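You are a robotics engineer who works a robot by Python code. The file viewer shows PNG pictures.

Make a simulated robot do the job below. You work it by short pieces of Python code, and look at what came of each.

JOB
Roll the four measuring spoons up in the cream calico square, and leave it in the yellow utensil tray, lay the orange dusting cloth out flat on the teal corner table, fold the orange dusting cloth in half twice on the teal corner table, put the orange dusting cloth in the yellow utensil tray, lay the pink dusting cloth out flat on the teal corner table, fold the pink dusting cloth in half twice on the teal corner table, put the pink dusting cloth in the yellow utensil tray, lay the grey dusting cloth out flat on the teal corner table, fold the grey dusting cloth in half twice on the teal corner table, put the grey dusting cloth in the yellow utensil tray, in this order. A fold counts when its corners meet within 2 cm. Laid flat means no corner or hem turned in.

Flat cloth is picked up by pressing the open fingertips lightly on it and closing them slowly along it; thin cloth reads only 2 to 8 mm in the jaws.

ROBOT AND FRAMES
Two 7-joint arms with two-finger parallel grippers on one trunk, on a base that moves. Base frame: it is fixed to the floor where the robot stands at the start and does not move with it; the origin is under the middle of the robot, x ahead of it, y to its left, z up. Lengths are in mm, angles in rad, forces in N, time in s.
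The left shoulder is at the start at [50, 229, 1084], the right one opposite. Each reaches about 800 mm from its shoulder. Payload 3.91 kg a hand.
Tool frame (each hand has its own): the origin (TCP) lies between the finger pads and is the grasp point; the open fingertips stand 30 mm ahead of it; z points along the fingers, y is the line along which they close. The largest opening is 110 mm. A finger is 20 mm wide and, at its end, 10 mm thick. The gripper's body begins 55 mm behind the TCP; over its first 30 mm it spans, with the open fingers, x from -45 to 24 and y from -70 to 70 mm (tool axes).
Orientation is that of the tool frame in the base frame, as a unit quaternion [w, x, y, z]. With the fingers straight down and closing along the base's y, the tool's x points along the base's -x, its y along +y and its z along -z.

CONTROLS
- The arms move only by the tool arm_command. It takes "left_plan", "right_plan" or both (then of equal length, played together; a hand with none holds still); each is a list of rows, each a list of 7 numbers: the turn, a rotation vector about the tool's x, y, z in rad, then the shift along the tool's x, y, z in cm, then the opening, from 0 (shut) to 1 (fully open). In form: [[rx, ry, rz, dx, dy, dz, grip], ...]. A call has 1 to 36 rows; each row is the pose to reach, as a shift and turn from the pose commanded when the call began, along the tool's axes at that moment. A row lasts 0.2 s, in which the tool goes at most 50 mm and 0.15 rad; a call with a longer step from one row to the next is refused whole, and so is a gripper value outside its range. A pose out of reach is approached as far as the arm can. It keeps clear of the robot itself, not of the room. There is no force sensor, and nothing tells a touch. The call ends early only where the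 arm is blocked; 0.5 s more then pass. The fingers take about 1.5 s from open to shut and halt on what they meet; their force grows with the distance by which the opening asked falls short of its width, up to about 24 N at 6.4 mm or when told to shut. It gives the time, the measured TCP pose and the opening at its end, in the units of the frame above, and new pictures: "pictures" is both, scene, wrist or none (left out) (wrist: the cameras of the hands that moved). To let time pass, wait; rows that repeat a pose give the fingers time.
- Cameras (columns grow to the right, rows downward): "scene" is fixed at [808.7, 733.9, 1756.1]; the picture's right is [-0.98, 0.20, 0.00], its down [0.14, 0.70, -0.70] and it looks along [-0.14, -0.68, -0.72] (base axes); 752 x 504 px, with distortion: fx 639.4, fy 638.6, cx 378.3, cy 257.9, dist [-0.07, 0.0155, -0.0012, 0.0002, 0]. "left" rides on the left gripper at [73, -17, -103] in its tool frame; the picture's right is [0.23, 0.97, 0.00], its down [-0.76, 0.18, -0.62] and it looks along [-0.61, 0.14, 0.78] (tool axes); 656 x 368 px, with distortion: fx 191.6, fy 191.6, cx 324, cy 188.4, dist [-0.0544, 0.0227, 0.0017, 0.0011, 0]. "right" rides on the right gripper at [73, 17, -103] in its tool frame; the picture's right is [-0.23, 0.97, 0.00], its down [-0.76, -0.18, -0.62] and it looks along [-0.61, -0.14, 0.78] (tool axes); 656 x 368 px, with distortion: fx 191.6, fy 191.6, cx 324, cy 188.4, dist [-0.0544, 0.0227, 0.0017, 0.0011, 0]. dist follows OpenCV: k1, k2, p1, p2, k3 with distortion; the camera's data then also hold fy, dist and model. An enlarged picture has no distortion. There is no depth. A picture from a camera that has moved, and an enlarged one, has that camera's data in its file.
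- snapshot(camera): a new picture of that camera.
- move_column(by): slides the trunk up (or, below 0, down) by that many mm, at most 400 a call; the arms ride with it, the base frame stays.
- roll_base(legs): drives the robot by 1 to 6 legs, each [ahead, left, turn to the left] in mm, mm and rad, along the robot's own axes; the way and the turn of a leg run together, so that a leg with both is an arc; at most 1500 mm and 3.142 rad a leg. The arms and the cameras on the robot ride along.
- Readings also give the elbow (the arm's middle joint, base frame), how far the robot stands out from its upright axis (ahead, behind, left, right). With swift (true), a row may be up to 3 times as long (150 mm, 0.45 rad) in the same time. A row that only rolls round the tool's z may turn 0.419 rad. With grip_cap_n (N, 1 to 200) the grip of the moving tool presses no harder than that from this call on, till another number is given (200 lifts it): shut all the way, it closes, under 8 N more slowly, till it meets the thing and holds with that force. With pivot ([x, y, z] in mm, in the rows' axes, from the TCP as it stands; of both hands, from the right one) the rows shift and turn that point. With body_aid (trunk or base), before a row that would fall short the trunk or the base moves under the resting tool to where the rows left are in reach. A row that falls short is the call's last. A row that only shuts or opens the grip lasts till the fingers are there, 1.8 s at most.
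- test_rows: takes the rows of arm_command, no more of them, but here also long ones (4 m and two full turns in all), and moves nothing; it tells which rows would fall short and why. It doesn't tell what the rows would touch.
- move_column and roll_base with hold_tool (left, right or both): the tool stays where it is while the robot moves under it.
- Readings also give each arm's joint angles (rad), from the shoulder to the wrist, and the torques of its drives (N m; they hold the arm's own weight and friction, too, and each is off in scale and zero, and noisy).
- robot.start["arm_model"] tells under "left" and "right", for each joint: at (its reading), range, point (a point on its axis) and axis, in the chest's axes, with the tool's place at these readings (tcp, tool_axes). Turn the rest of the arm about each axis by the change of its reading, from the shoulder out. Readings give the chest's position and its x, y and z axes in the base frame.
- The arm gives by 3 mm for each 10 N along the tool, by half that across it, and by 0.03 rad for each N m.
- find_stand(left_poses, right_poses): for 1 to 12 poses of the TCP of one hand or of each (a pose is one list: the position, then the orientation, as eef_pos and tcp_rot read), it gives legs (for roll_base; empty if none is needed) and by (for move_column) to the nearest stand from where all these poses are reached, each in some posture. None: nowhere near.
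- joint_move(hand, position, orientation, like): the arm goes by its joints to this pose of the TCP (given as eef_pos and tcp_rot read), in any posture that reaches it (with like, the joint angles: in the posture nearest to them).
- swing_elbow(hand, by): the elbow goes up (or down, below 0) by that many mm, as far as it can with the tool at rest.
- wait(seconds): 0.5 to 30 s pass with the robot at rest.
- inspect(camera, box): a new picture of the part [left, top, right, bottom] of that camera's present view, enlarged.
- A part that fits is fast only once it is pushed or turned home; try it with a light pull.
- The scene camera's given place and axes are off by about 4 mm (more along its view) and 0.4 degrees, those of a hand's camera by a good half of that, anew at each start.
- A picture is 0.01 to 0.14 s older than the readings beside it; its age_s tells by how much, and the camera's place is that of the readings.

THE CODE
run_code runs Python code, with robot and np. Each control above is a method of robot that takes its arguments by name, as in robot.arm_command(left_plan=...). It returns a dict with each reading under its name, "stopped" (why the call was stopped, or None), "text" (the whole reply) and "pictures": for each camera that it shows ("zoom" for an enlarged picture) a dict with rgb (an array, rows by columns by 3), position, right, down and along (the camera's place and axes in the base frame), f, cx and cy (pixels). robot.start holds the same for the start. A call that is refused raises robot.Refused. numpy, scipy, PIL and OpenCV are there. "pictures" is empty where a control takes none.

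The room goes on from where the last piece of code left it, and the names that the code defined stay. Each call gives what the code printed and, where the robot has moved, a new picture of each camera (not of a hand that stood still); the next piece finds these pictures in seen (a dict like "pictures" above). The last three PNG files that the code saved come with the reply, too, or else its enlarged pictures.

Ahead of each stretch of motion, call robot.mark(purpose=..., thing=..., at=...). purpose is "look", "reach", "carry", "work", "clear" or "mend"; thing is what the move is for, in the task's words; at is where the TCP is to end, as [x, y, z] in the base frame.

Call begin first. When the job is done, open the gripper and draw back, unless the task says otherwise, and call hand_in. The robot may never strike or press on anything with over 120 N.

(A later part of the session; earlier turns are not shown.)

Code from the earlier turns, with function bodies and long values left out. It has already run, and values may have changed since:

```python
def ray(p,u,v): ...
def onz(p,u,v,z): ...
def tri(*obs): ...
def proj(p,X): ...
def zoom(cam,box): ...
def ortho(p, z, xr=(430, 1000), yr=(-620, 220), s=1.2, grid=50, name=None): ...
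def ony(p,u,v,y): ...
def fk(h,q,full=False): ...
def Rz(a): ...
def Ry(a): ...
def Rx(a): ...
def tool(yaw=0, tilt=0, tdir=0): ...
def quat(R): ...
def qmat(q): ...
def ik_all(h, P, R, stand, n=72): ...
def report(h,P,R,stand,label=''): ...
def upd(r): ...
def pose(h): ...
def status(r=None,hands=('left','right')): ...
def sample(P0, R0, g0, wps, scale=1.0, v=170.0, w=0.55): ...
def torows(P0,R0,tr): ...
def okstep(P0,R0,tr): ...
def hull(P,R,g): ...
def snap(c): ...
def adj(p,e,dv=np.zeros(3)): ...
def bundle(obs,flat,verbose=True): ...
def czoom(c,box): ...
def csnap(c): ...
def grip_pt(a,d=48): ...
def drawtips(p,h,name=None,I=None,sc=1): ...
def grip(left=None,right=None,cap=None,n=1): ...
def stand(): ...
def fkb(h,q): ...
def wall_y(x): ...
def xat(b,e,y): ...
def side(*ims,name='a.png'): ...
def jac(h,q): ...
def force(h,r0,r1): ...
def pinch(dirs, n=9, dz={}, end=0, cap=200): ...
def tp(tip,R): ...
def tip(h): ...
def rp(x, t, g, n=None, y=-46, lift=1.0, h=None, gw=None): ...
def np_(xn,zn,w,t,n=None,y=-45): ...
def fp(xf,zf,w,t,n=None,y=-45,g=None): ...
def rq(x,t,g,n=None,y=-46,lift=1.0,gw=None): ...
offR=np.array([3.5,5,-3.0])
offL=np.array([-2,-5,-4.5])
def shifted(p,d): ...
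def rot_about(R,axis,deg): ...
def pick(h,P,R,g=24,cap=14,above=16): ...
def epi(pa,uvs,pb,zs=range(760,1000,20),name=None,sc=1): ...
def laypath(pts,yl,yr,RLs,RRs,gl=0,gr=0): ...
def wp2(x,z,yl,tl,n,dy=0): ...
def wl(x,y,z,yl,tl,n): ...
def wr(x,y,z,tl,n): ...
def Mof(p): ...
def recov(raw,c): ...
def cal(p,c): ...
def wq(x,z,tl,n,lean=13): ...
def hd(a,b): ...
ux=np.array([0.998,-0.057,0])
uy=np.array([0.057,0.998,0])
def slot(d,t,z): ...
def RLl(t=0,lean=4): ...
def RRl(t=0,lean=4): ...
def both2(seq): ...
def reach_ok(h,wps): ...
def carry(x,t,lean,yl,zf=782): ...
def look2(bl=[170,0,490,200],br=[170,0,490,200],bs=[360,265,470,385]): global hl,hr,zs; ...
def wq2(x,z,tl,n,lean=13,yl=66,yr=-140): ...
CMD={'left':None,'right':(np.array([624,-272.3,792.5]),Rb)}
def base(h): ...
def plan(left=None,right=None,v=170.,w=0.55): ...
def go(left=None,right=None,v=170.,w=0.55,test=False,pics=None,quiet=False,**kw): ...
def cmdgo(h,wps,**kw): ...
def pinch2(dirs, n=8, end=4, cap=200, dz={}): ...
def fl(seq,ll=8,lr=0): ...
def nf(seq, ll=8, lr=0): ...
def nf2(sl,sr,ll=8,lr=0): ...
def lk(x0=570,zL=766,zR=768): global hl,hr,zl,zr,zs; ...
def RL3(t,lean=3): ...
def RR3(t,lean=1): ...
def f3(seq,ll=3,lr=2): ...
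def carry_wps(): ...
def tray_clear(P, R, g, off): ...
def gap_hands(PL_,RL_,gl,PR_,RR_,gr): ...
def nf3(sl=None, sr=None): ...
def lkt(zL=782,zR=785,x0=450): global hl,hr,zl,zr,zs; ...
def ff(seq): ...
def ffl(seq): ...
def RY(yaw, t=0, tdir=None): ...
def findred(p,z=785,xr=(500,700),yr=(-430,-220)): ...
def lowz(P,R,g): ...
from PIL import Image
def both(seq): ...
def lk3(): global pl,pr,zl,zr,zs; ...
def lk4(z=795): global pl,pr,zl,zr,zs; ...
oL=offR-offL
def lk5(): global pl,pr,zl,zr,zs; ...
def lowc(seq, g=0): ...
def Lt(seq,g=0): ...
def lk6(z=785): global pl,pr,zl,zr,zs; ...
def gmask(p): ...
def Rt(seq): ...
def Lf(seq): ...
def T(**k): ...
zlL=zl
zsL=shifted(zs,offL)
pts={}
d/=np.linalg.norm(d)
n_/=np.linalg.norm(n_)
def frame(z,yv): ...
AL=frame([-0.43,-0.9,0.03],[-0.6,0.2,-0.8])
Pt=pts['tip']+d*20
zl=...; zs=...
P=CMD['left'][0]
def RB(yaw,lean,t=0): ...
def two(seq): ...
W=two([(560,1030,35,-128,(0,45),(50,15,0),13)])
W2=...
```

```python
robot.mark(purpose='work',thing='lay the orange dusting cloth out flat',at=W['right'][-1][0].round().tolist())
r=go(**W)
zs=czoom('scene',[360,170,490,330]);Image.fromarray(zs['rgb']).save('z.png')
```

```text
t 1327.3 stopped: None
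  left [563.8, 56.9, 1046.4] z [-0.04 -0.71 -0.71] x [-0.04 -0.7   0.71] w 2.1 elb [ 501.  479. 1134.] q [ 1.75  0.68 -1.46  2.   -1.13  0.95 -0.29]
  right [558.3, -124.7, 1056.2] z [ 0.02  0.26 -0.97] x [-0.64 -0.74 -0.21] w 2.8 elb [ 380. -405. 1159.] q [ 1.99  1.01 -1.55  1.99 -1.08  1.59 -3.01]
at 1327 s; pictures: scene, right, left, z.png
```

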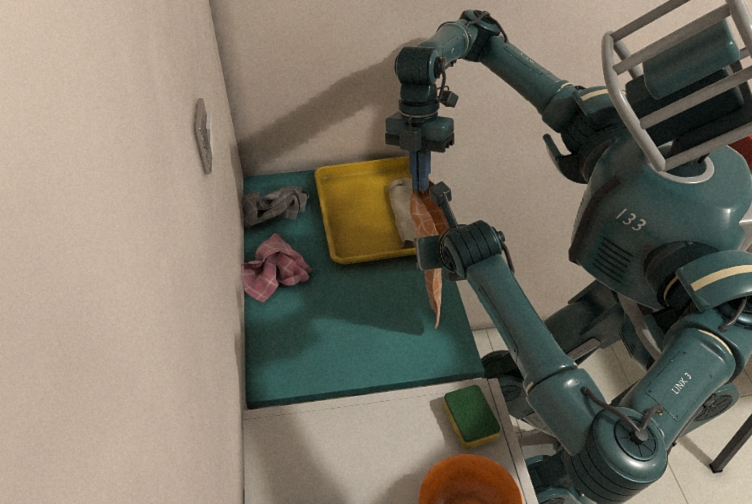

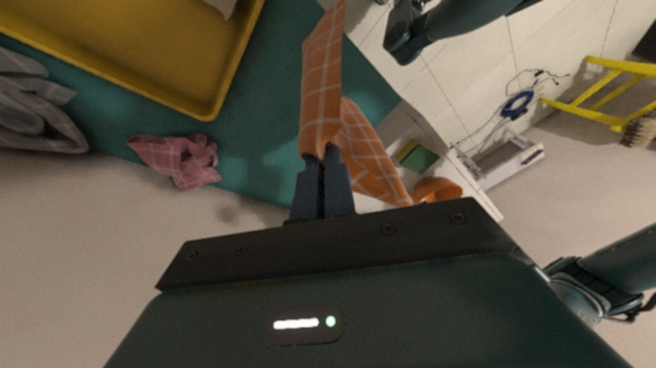

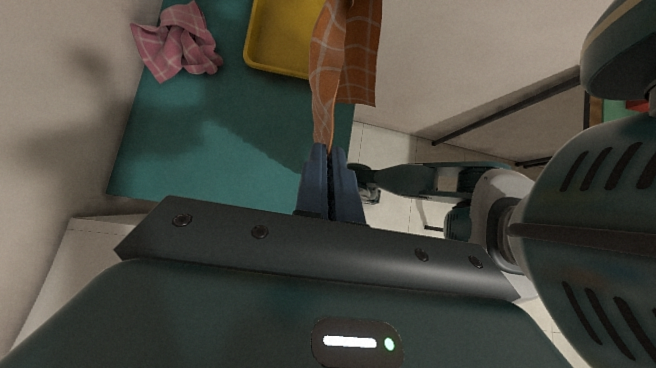

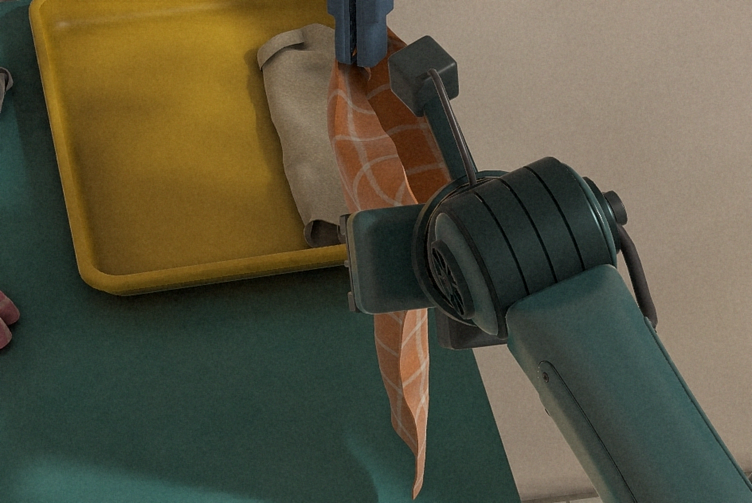

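```python
def path(yw,lr,tr_,tl=-15,xe=712):
    return two([(470,1015,40,-131,(0,42),(50,18,0),6),(448,945,40,-131,(0,40),(50,22,0),5),(520,880,40,-131,(-5,35),((50+yw)/2,lr,tr_/3),6),(625,815,40,-131,(tl*0.7,28),(yw,lr,tr_*0.7),7),(xe,783,40,-131,(tl,24),(yw,lr,tr_),7)])
for yw in(50,40,30,20):
    for lr,tr_ in((28,0),(28,-15),(18,-10)):
        W=path(yw,lr,tr_);print(yw,lr,tr_,T(right=W['right']),end=' | ')
    print()
for tl in(-20,-15,-10,0): print(tl,T(left=path(30,20,0,tl)['left']))
```

```text
50 28 0 False | 50 28 -15 False | 50 18 -10 False | 
40 28 0 False | 40 28 -15 False | 40 18 -10 False | 
30 28 0 False | 30 28 -15 False | 30 18 -10 False | 
20 28 0 False | 20 28 -15 False | 20 18 -10 True | 
-20 True
-15 True
-10 True
0 True
at 1329 s; pictures: scene
```

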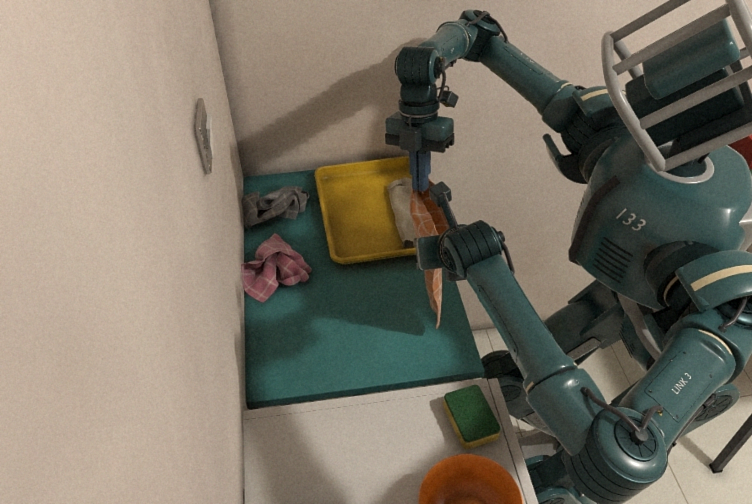

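```python
W=two([(470,1015,40,-131,(0,42),(50,18,0),6),(448,925,40,-131,(0,40),(50,24,0),6),(510,870,40,-131,(-5,35),(46,28,0),6),(560,840,40,-131,(-8,32),(36,28,0),5)])
if go(**W,test=True):
    r=go(**W)
    zs=czoom('scene',[370,230,510,380]);Image.fromarray(zs['rgb']).save('z.png')
```

```text
left rows 23 min tip z 829 body z 874 max x 656 y 23..190
right rows 23 min tip z 830 body z 879 max x 634 y -276..-63
right hand would fall short: row 17, 18, 19, 20 (row 17: joint 7 at its end (1 is at the shoulder); short by 7.0 mm and 0.0 rad; another posture of the arm reaches the last pose; with body_aid the robot looks for a place from which the rows are in reach)
at 1329 s; pictures: scene
```

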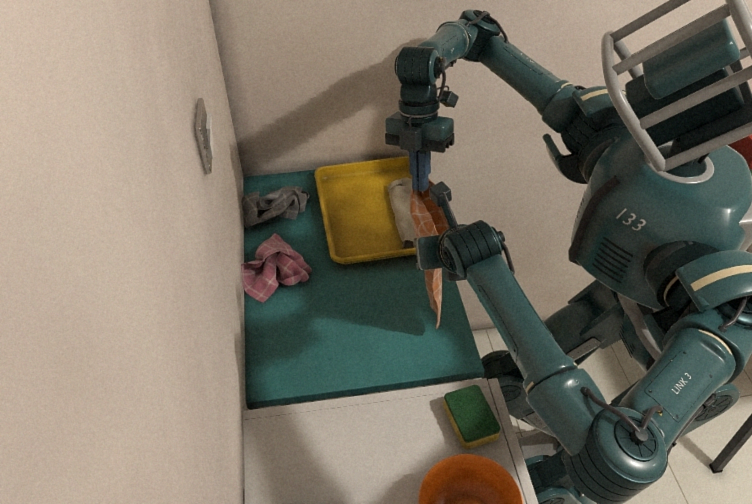

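```python
W=two([(470,1015,40,-131,(0,42),(50,18,0),6),(448,925,40,-131,(0,40),(48,24,0),6),(510,870,40,-131,(-5,35),(38,27,0),6),(560,840,40,-131,(-8,32),(30,27,0),5)])
if go(**W,test=True):
    r=go(**W)
    zs=czoom('scene',[370,230,510,380]);Image.fromarray(zs['rgb']).save('z.png')
```

```text
left rows 23 min tip z 829 body z 874 max x 656 y 23..190
right rows 23 min tip z 831 body z 880 max x 631 y -269..-63
every row is in reach
t 1334.2 stopped: None
  left [566.2, 56.0, 860.7] z [-0.15 -0.52 -0.84] x [ 0.03 -0.85  0.52] w 2.1 elb [ 526.  443. 1075.] q [ 1.54  0.54 -1.75  1.89 -1.35  0.89 -0.32]
  right [557.5, -134.1, 863.7] z [ 0.03  0.46 -0.89] x [-0.86 -0.44 -0.25] w 2.8 elb [ 345. -432. 1083.] q [ 1.57  1.2  -1.76  2.09 -1.34  1.04 -2.92]
at 1334 s; pictures: scene, right, left, z.png
```

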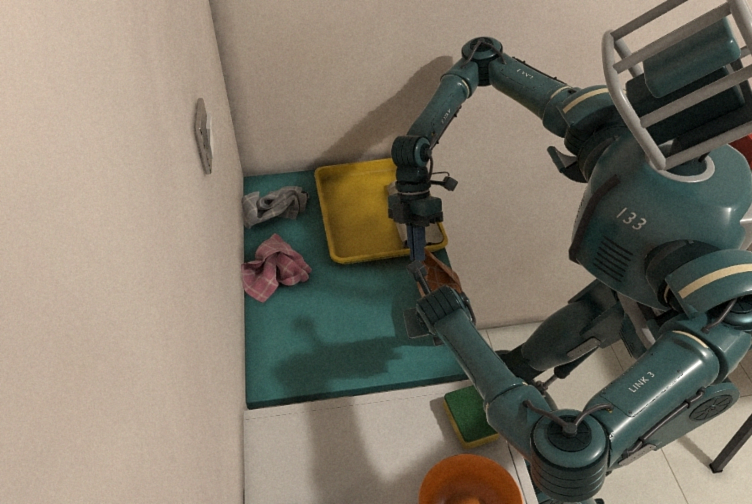

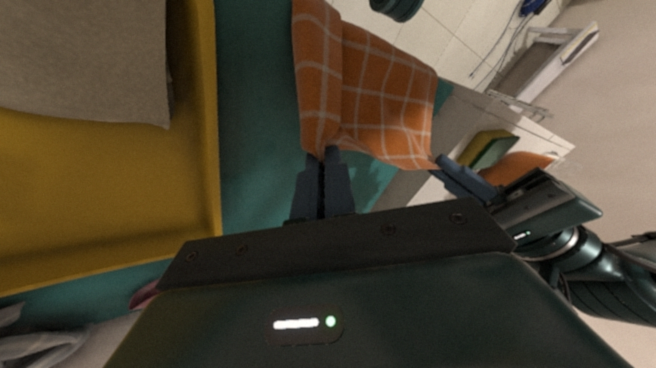

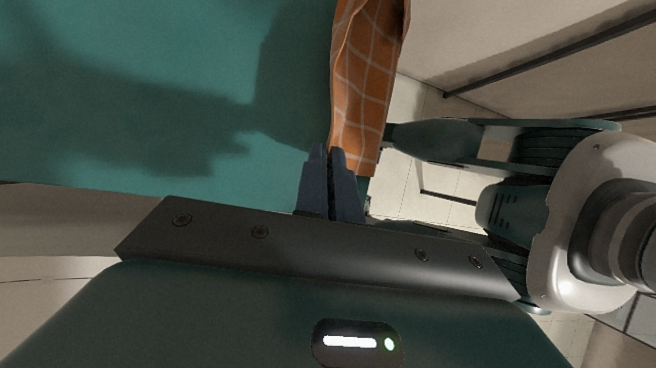

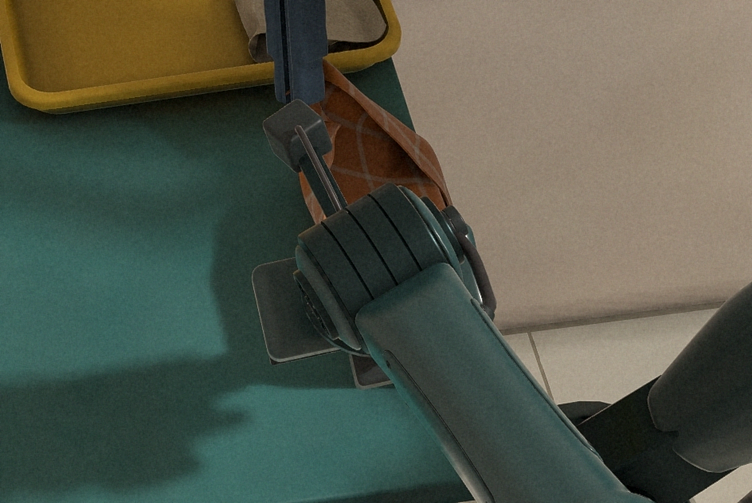

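```python
W=two([(640,808,44,-127,(-12,28),(22,22,-5),6),(715,783,44,-127,(-18,22),(14,16,-10),7)])
print([(lowz(*w[:3])) for w in(W['left'][-1],W['right'][-1])],tray_clear(*W['right'][-1][:3],offR+np.array([-15,0,0])))
if go(**W,test=True):
    r=go(**W)
    pl=csnap('left');pr=csnap('right')
    zs=czoom('scene',[310,240,480,380]);Image.fromarray(zs['rgb']).save('z.png')
```

```text
[np.float64(771.847367509282), np.float64(776.0399898389886)] (11.0, array([ 737., -138.,  779.]))
left rows 13 min tip z 772 body z 816 max x 835 y -9..165
right rows 13 min tip z 776 body z 835 max x 795 y -263..-74
every row is in reach
t 1338.2 stopped: None
  left [725.6, 45.5, 804.3] z [-0.31 -0.35 -0.88] x [ 0.06 -0.93  0.35] w 2.1 elb [ 550.  290. 1032.] q [ 1.4   0.04 -1.68  0.7  -1.09  1.4  -0.95]
  right [718.4, -133.3, 808.3] z [-0.15  0.29 -0.95] x [-0.97 -0.23  0.09] w 2.8 elb [ 486. -314. 1066.] q [ 1.51  0.59 -1.81  1.16 -1.16  1.31 -2.94]
at 1338 s; pictures: scene, right, left, z.png
```

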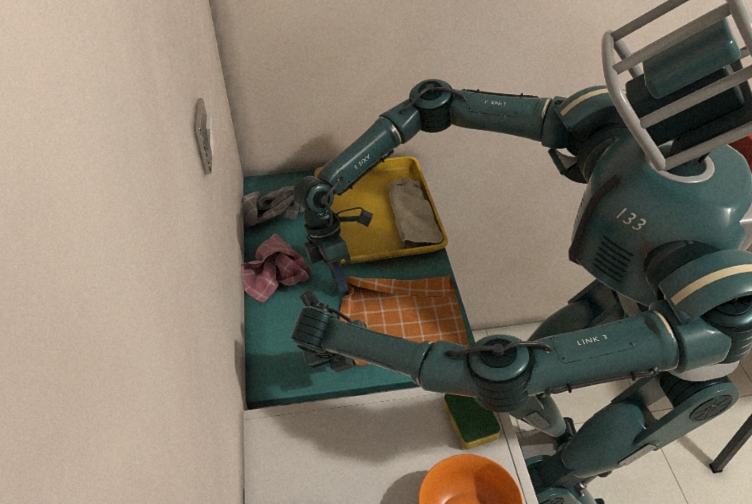

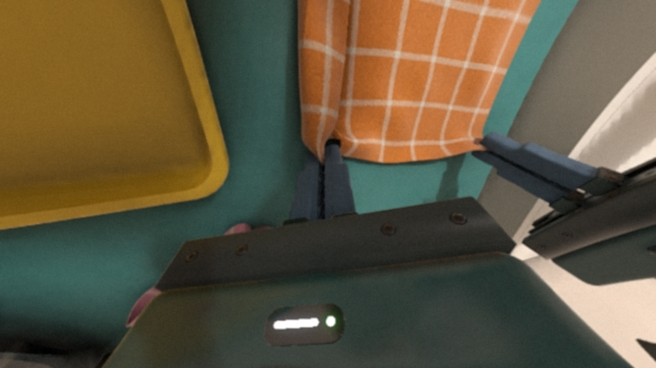

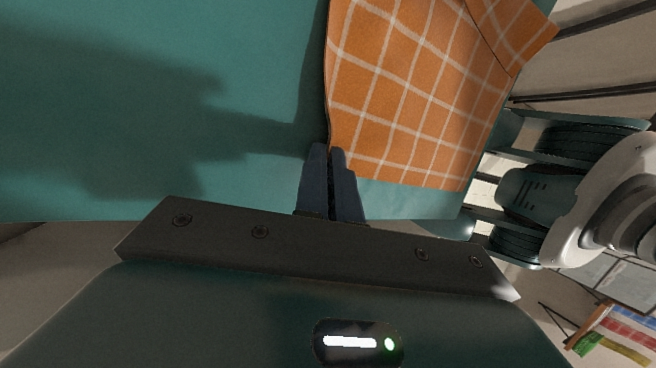

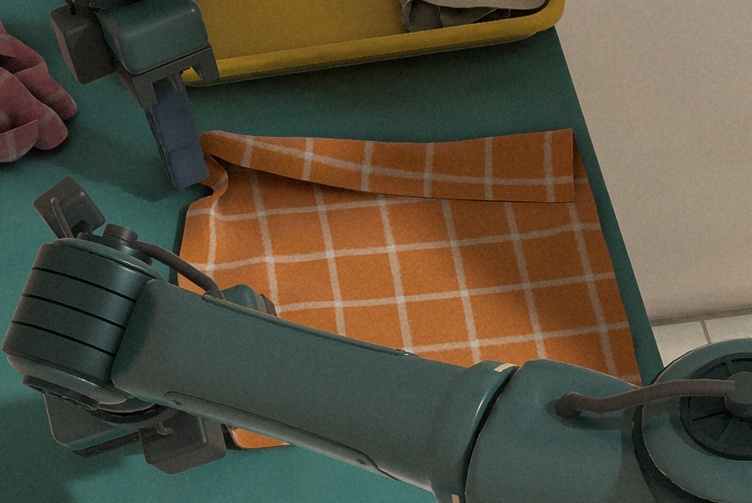

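```python
a=ortho(zs,768,(450,780),(-220,120),2.2,grid=20);b=ortho(shifted(pl,-offL),768,(450,780),(-220,120),2.2,grid=20);side(a,b,name='a.png')
```

```text
at 1338 s; pictures: a.png
```

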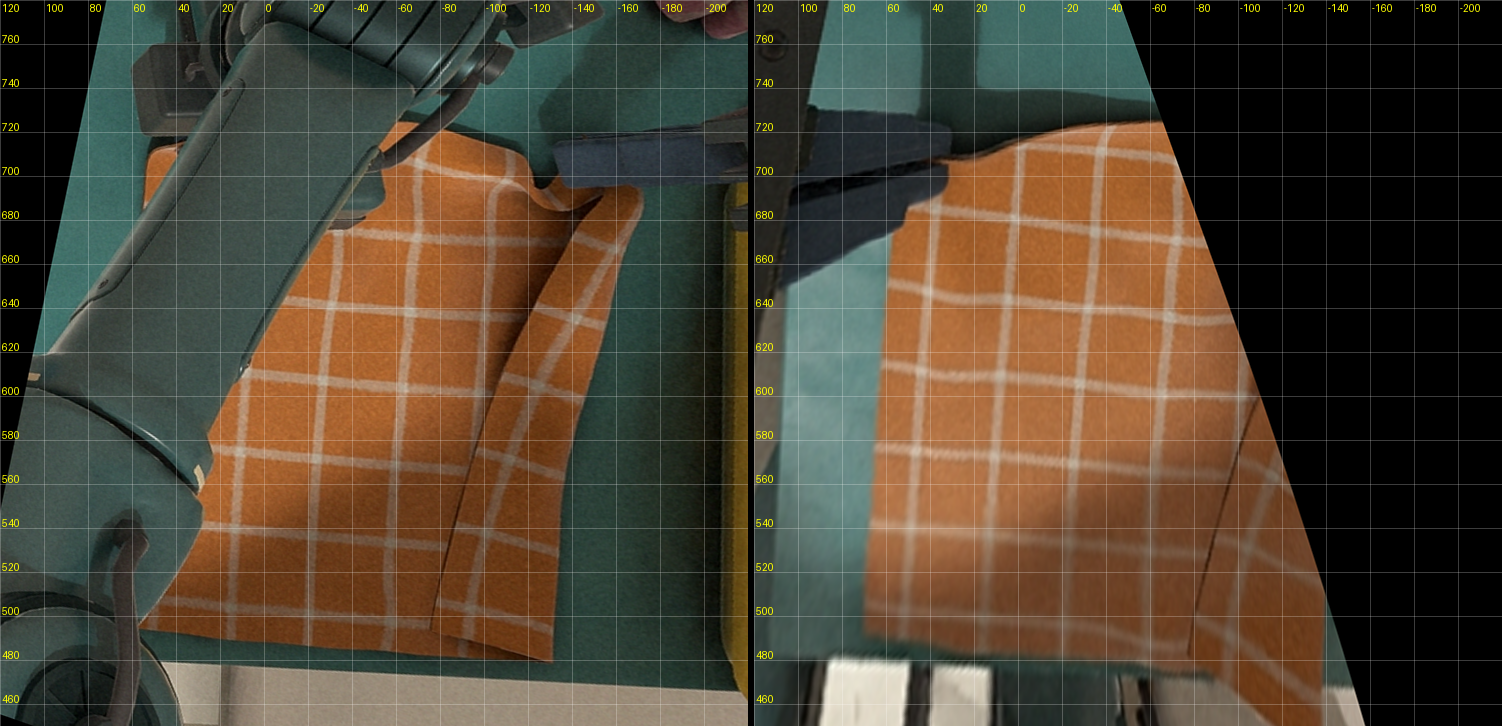

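```python
W=two([(740,781,76,-122,(-16,20),(10,14,-8),8)])
print([(lowz(*w[:3])) for w in(W['left'][-1],W['right'][-1])])
if go(**W,test=True):
    r=go(**W)
    PL_,RL_=CMD['left'];PR_,RR_=CMD['right']
    robot.mark(purpose='clear',thing='orange dusting cloth',at=(PR_+[15,-15,45]).round().tolist())
    r=go(left=[(PL_+[2,0,5],RL_,22,4),(PL_+[8,14,45],RL_,26,5)],right=[(PR_+[2,0,4],RR_,26,4),(PR_+[15,-15,45],RR_,30,5)],grip_cap_n=200)
    pl=csnap('left');pr=csnap('right')
    zs=czoom('scene',[300,240,490,400]);Image.fromarray(zs['rgb']).save('z.png')
```

```text
[np.float64(770.4562075482656), np.float64(774.5441290648985)]
left rows 8 min tip z 770 body z 816 max x 856 y -7..164
right rows 8 min tip z 775 body z 835 max x 811 y -241..-69
every row is in reach
t 1340.1 stopped: None
  left [750.5, 75.3, 803.3] z [-0.28 -0.33 -0.9 ] x [ 0.04 -0.94  0.33] w 2.1 elb [ 549.  285. 1034.] q [ 1.41  0.02 -1.69  0.56 -1.11  1.44 -1.06]
  right [741.2, -128.5, 807.3] z [-0.13  0.25 -0.96] x [-0.98 -0.17  0.09] w 2.8 elb [ 498. -293. 1065.] q [ 1.51  0.51 -1.82  1.04 -1.18  1.32 -2.9 ]
t 1342.4 stopped: None
  left [759.5, 89.4, 848.3] z [-0.28 -0.32 -0.9 ] x [ 0.04 -0.94  0.33] w 25.5 elb [ 553.  298. 1057.] q [ 1.48  0.06 -1.66  0.6  -1.1   1.51 -1.04]
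  right [756.6, -143.9, 851.7] z [-0.12  0.25 -0.96] x [-0.98 -0.17  0.08] w 28.8 elb [ 500. -291. 1083.] q [ 1.57  0.51 -1.78  0.96 -1.16  1.42 -2.94]
at 1342 s; pictures: scene, right, left, z.png
```

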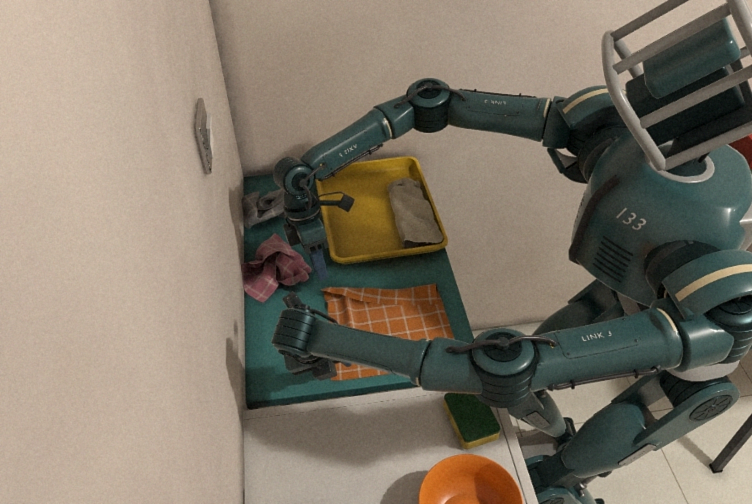

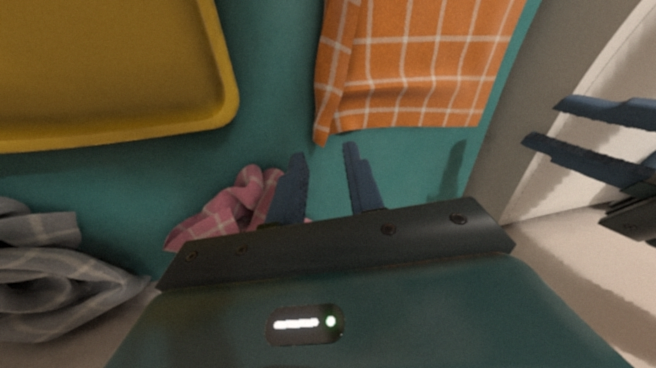

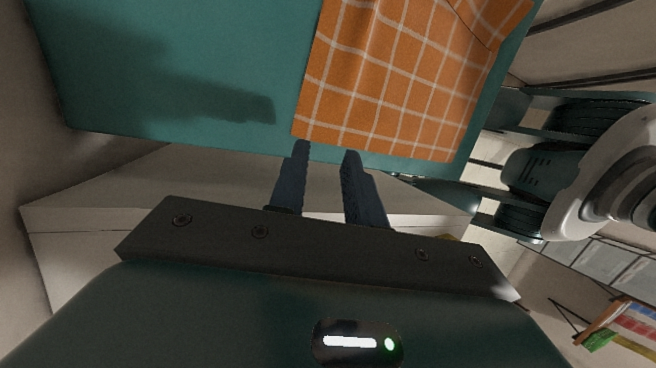

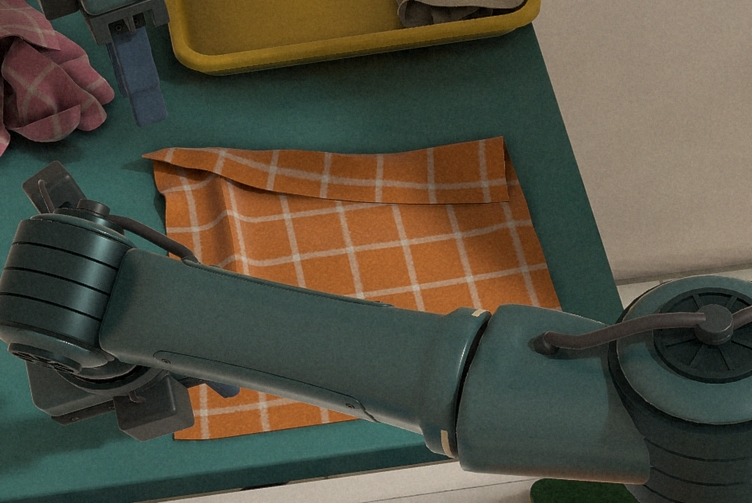

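```python
zs=czoom('scene',[315,265,450,335]);Image.fromarray(zs['rgb']).resize((1316,880),Image.LANCZOS).save('z.png')
a=ortho(shifted(zs,offR),770,(480,790),(-200,20),2.6,grid=20);b=ortho(pr,770,(480,790),(-200,20),2.6,grid=20);c=ortho(shifted(pl,oL),770,(480,790),(-200,20),2.6,grid=20);side(a,b,c,name='a.png')
zr=czoom('right',[280,20,400,160]);Image.fromarray(zr['rgb']).save('r.png')
```

```text
at 1342 s; pictures: z.png, a.png, r.png
```

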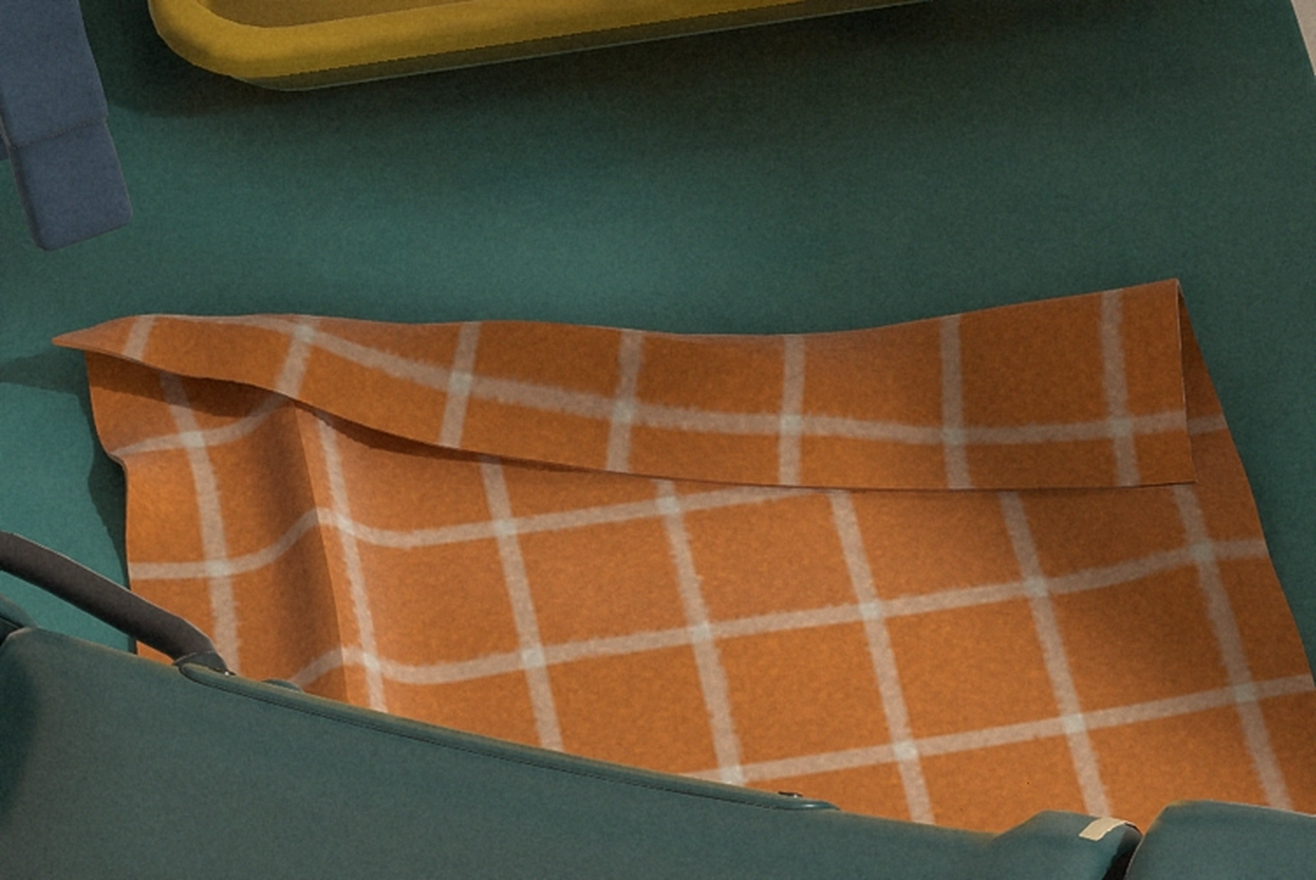

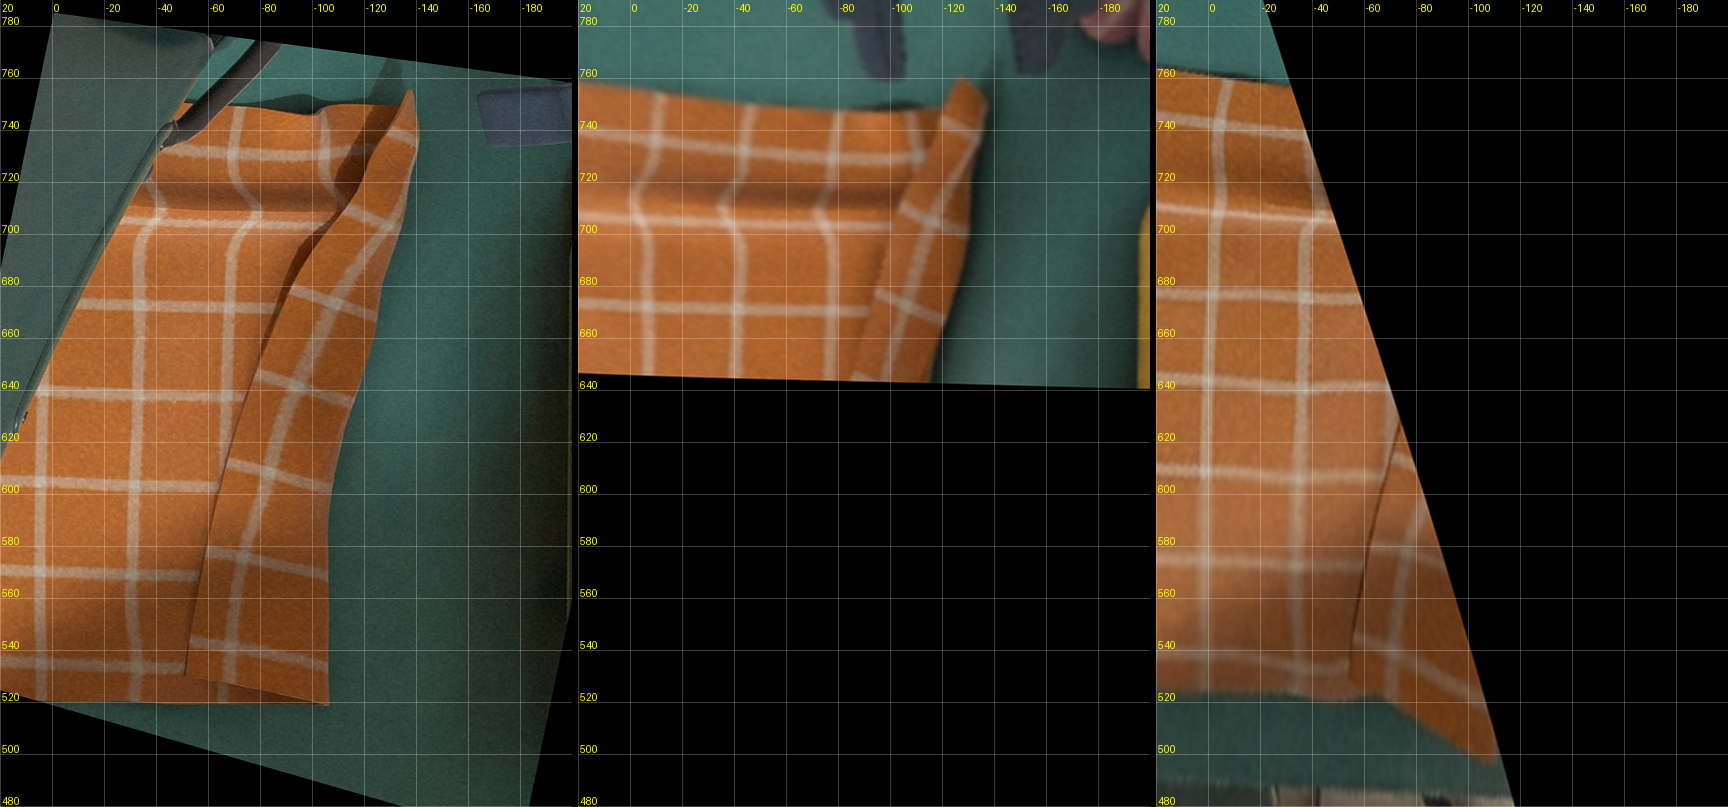

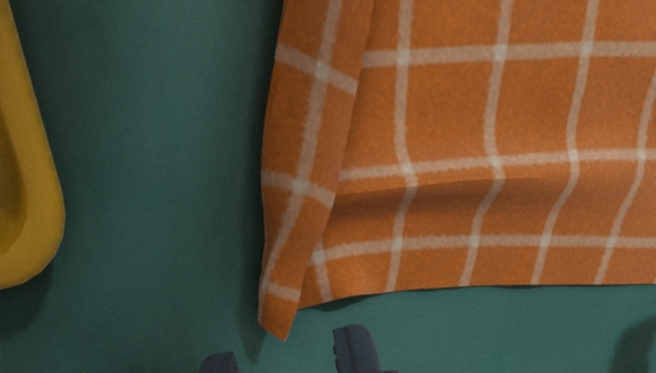

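```python
B=RB(-3,6,4)
def rp(p,R,g,n): return (tp(np.array(p,float),R),R,g,n)
W=dict(right=[rp([650,-70,815],RB(3,10,0),8,6),rp([580,-36,790],B,0,5),rp([572,-40,773],B,0,3),rp([570,-100,773],B,0,7),rp([566,-152,774],RB(-3,2,4),0,6)])
print(lowz(*W['right'][2][:3]))
tr,n=plan(None,W['right']);PL_,RL_=CMD['left']
print(min(gap_hands(PL_+oL,RL_,26,b[0],b[1],b[2])[0] for b in tr['right']))
robot.mark(purpose='work',thing='lay the orange dusting cloth out flat (turn the hem out)',at=W['right'][-1][0].round().tolist())
if go(**W,test=True):
    r=go(**W)
    zs=czoom('scene',[315,255,460,345]);Image.fromarray(zs['rgb']).save('z.png')
```

```text
771.2580963737418
104.5
right rows 27 min tip z 771 body z 848 max x 814 y -240..26
every row is in reach
t 1348.1 stopped: None
  right [563.6, -152.1, 803.6] z [ 0.07  0.03 -1.  ] x [-1.    0.05 -0.07] w 0.0 elb [ 408. -396. 1112.] q [ 1.76  0.95 -2.12  2.1  -1.73  1.11 -1.97]
at 1348 s; pictures: scene, right, z.png
```

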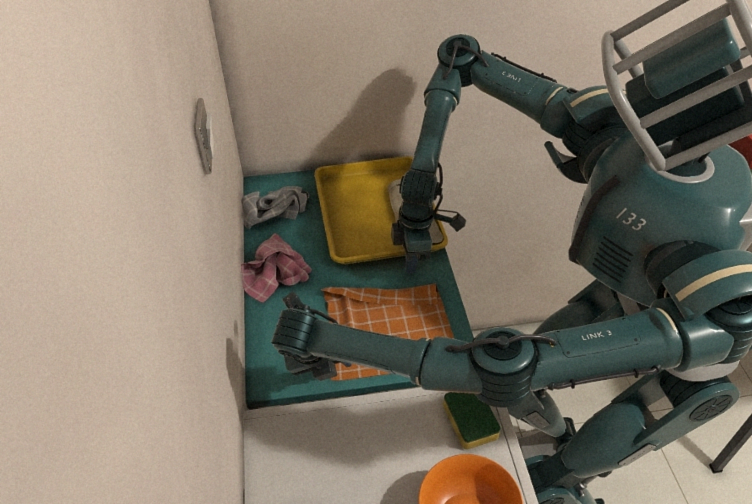

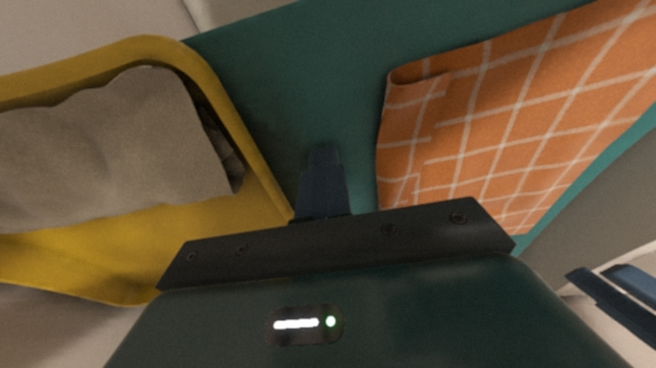

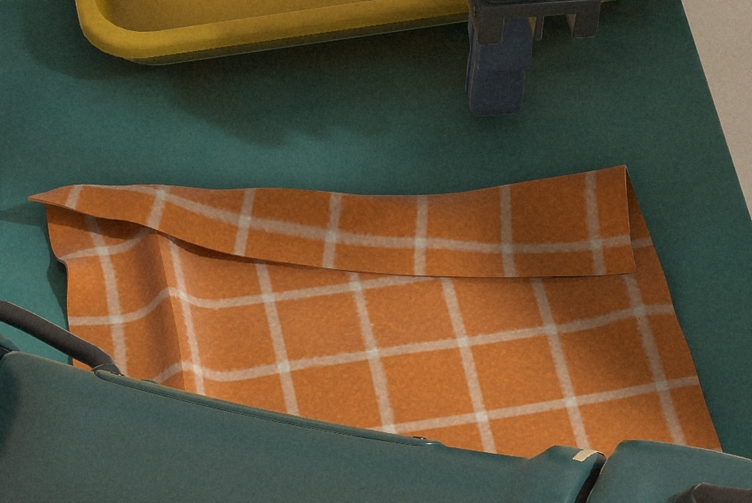

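```python
def padY(p,R,g,n,side=1):
    # end edge of the pad that lies on the +y side (side=1) or the -y side
    return (tp(np.array(p,float),R)-R[:,1]*np.sign(R[1,1])*side*g/2,R,g,n)
B=RB(-3,-24,3)
W=dict(right=[rp([564,-140,812],RB(-3,-6,4),25,3),padY([558,-62,800],B,80,7),padY([558,-63,773],B,80,4),padY([556,-105,773],B,80,6),padY([555,-135,776],B,80,4)])
print([lowz(*w[:3]).round(1) for w in W['right']],tray_clear(*W['right'][-1][:3],offR+np.array([-15,0,0])))
tr,n=plan(None,W['right'])
print(min(gap_hands(PL_+oL,RL_,26,b[0],b[1],b[2])[0] for b in tr['right']),min(tray_clear(*b,offR+np.array([-15,0,0]))[0] for b in tr['right']))
if go(**W,test=True):
    r=go(**W)
    zs=czoom('scene',[315,255,460,345]);Image.fromarray(zs['rgb']).save('z.png')
```

```text
[np.float64(809.0), np.float64(795.4), np.float64(768.4), np.float64(768.4), np.float64(771.4)] (6.4, array([ 557., -130.,  774.]))
146.9 3.4
right rows 24 min tip z 768 body z 837 max x 608 y -221..32
every row is in reach
t 1353.4 stopped: None
  right [551.3, -158.7, 819.2] z [ 0.03 -0.41 -0.91] x [-1.    0.05 -0.05] w 79.8 elb [ 469. -329. 1143.] q [ 1.84  0.64 -2.22  2.09 -1.73  1.45 -1.69]
at 1353 s; pictures: scene, right, z.png
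```

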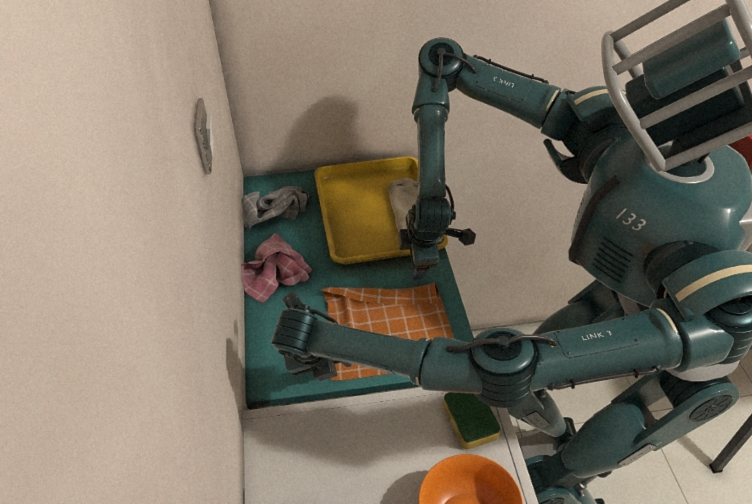

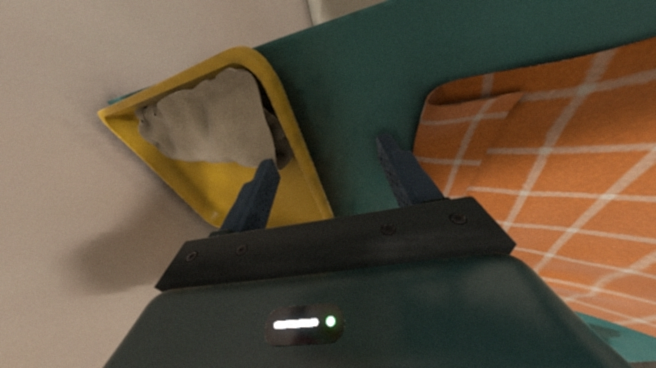

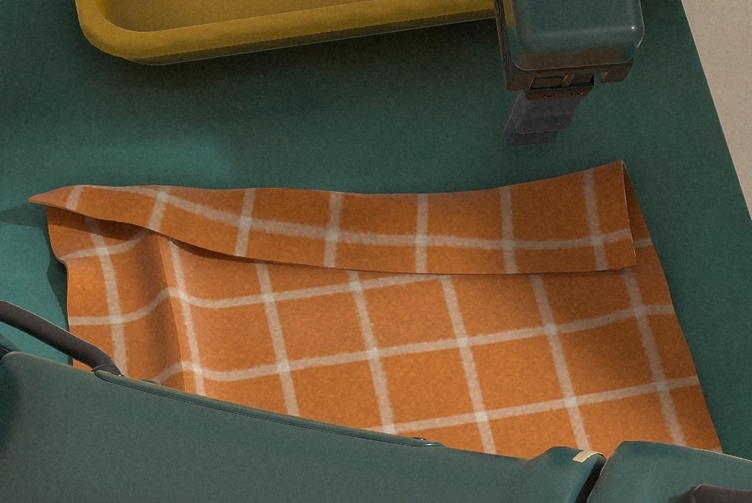

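```python
zr=czoom('right',[360,50,560,170]);Image.fromarray(zr['rgb']).resize((1312,746),Image.LANCZOS).save('r.png')
zs=czoom('scene',[400,265,455,320]);Image.fromarray(zs['rgb']).resize((1128,754),Image.LANCZOS).save('z.png')
zl=czoom('left',[440,0,560,80]);Image.fromarray(zl['rgb']).save('l.png')
```

```text
at 1353 s; pictures: r.png, z.png, l.png
```

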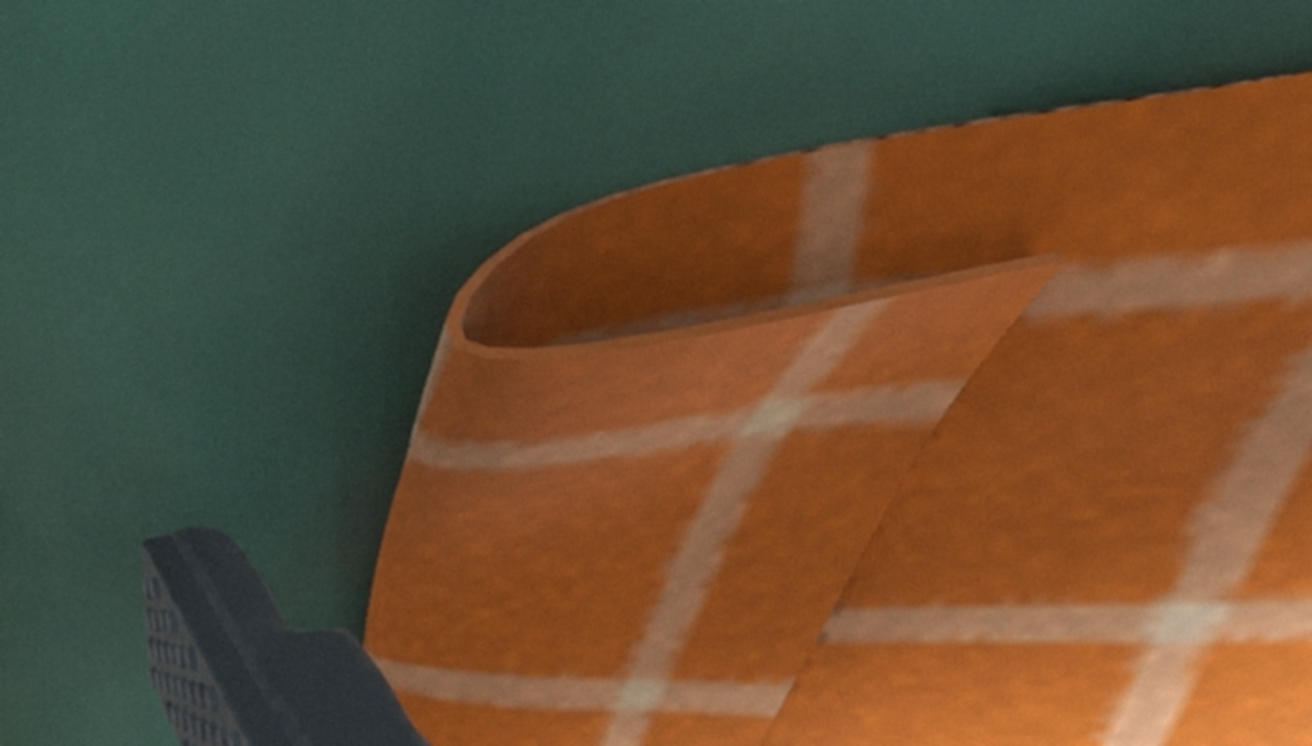

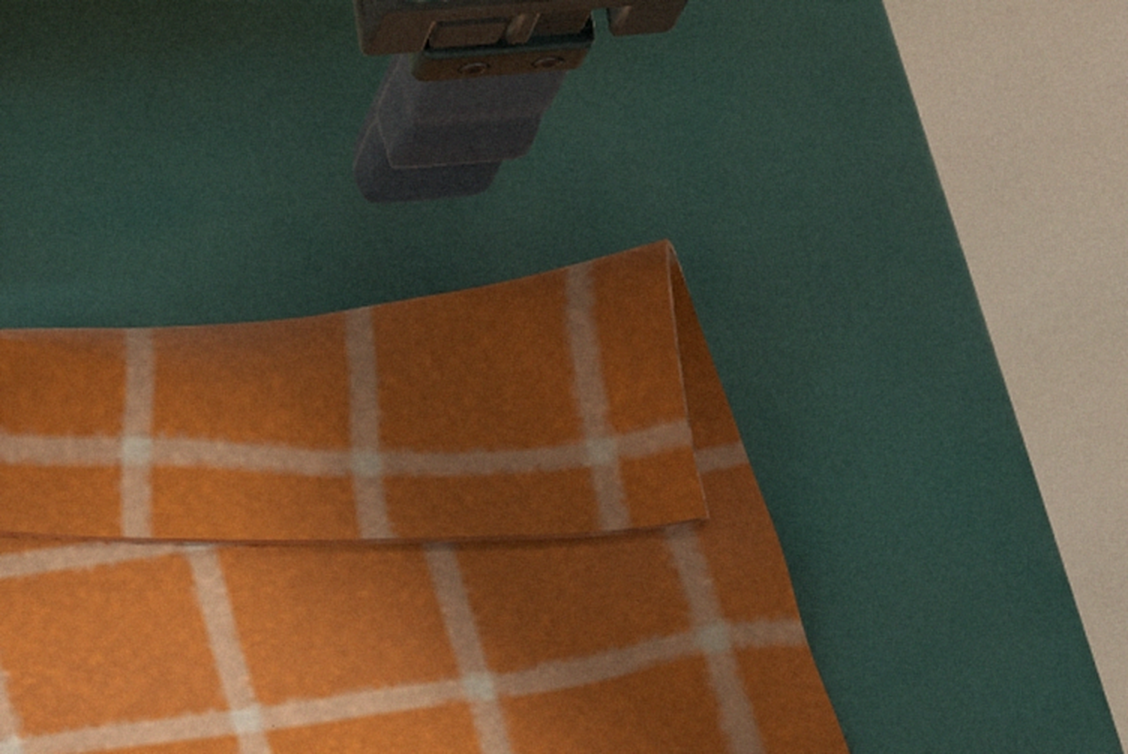

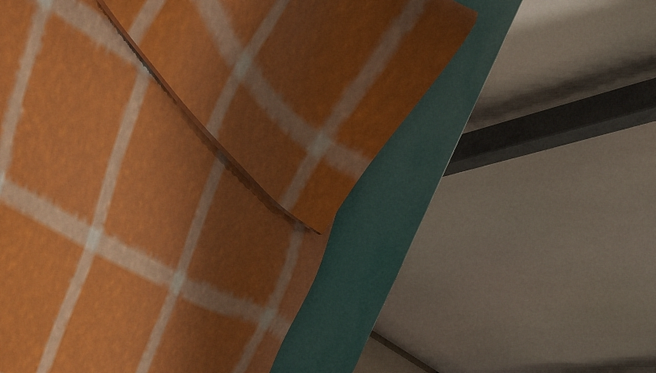

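```python
zsR=shifted(zs,offR);zlR=shifted(zl,oL)
for n,a,b,c in(('corner',(1055,258),(707,518),(321,234)),('cross',(770,415),(600,450),(322,148)),('cross2',(640,695),(367,465),(240,68)),('top',(490,355),(668,240),(478,12)),('flat',(1187,620),(482,686),(178,285))):
    A_=(zr,a[0]/2,a[1]/2);B_=(zsR,b[0]/1.5,b[1]/1.5);C_=(zlR,*c)
    print(n,tri(A_,B_),tri(B_,C_)[0].round(1))
P,R=pose('right');T_=hull(P,R,80)[0];print(T_.round(1));print(proj(zsR,T_)*1.5)
```

```text
corner (array([527.86079218, -55.93580232, 768.38458556]), [0.1, 0.1]) [528.6 -54.1 772.5]
cross (array([539.6282262 , -72.80980581, 767.35489002]), [0.1, 0.1]) [540.6 -70.1 772.2]
cross2 (array([574.06323074, -78.99971713, 765.57766319]), [0.6, 0.6]) [574.  -78.  767.8]
top (array([523.35612125, -97.29945452, 783.51420901]), [0.1, 0.1]) [523.7 -98.  785.2]
flat (array([567.29400174, -35.34741096, 764.0871038 ]), [0.3, 0.3]) [567.5 -33.9 766.8]
[[ 559.2 -207.9  808.6]
 [ 558.5 -217.1  812.6]
 [ 564.9 -135.   776.1]
 [ 565.6 -125.9  772.1]
 [ 539.3 -206.9  807.5]
 [ 538.6 -216.   811.6]
 [ 544.9 -133.9  775.1]
 [ 545.6 -124.8  771. ]]
[[ 268.62921851 -349.84643628]
 [ 260.27021867 -408.97827753]
 [ 337.05334985  134.18813165]
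 [ 345.80539937  196.10041939]
 [ 394.60272103 -358.44553521]
 [ 385.94389619 -417.43522673]
 [ 465.47777225  124.40259789]
 [ 474.542885    186.16019366]]
at 1353 s; pictures: none, as the robot has not moved
```

```python
B=RB(-3,0,0)
W=dict(right=[padY([552,-130,800],RB(-3,-16,2),60,3),rp([538,-61,790],B,28,6),rp([538,-61,770],B,28,3),rp([538,-61,766.3],B,28,2)])
robot.mark(purpose='reach',thing='orange dusting cloth (turned-in corner)',at=W['right'][-1][0].round().tolist())
if go(**W,test=True):
    r=go(**W)
    zr=czoom('right',[250,90,410,190]);zs=czoom('scene',[405,275,455,325]);side(zr['rgb'],zs['rgb'],name='b.png')
```

```text
right rows 14 min tip z 766 body z 849 max x 599 y -212..10
every row is in reach
t 1356.5 stopped: None
  right [538.0, -59.8, 796.1] z [-0.  0. -1.] x [-1.    0.05  0.  ] w 28.3 elb [ 477. -326. 1111.] q [ 1.71  0.64 -2.08  2.1  -1.69  1.15 -1.67]
at 1357 s; pictures: scene, right, b.png
```

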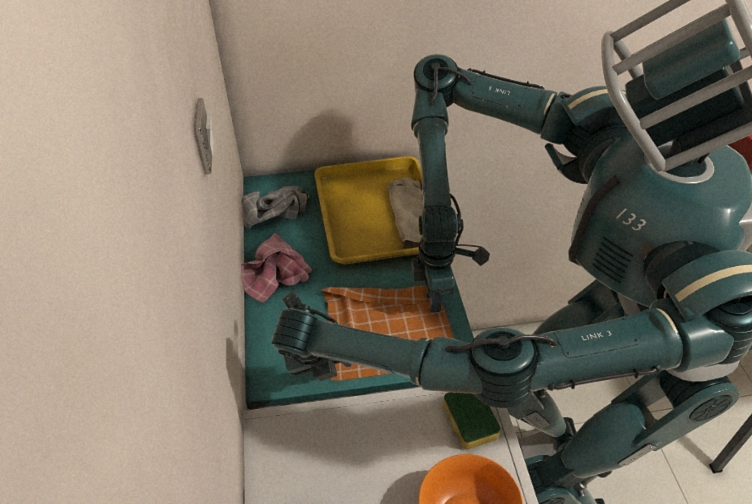

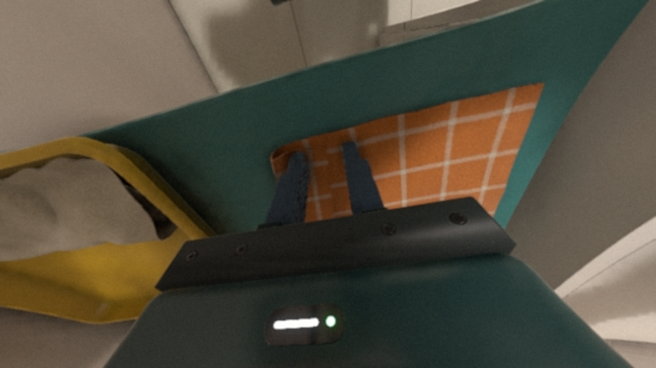

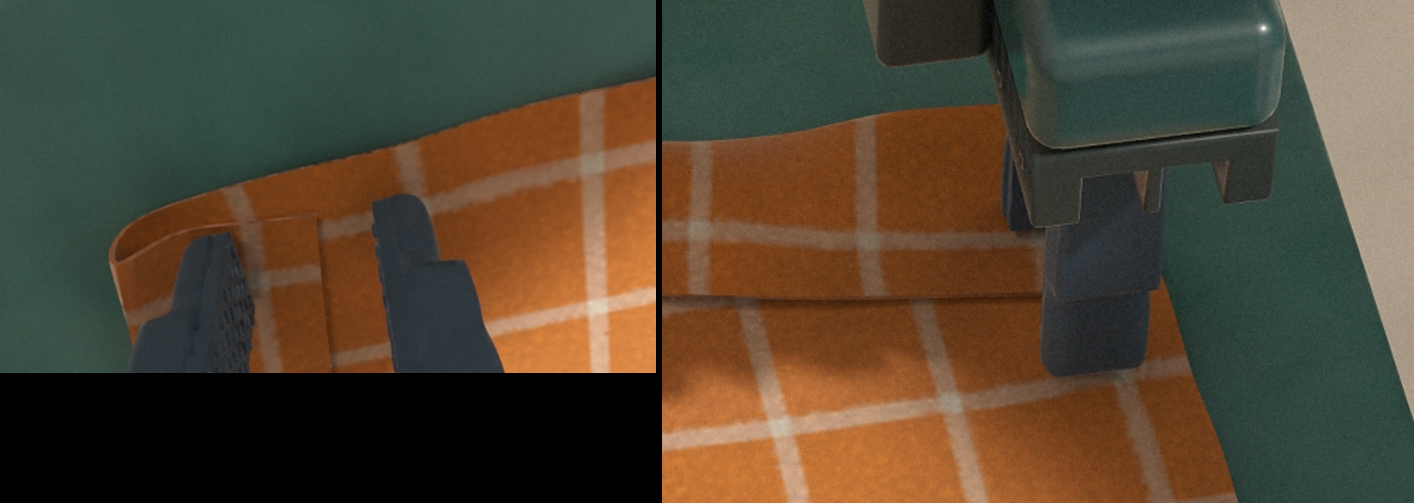

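```python
r=go(right=[padY([537.5,-74,766.3],B,4.5,8,side=-1)],grip_cap_n=200,quiet=True)
r=go(right=[rp([537.5,-72,768],B,0,4),rp([537.5,-78,785],B,0,4)],grip_cap_n=8)
zr=czoom('right',[250,90,410,190]);zs=czoom('scene',[405,270,455,320]);side(zr['rgb'],zs['rgb'],name='b.png')
```

```text
t 1362.4 stopped: None
  right [537.1, -77.3, 815.2] z [-0.  0. -1.] x [-1.    0.05  0.  ] w 0.0 elb [ 462. -343. 1124.] q [ 1.76  0.7  -2.08  2.13 -1.65  1.17 -1.72]
at 1362 s; pictures: scene, right, b.png
```

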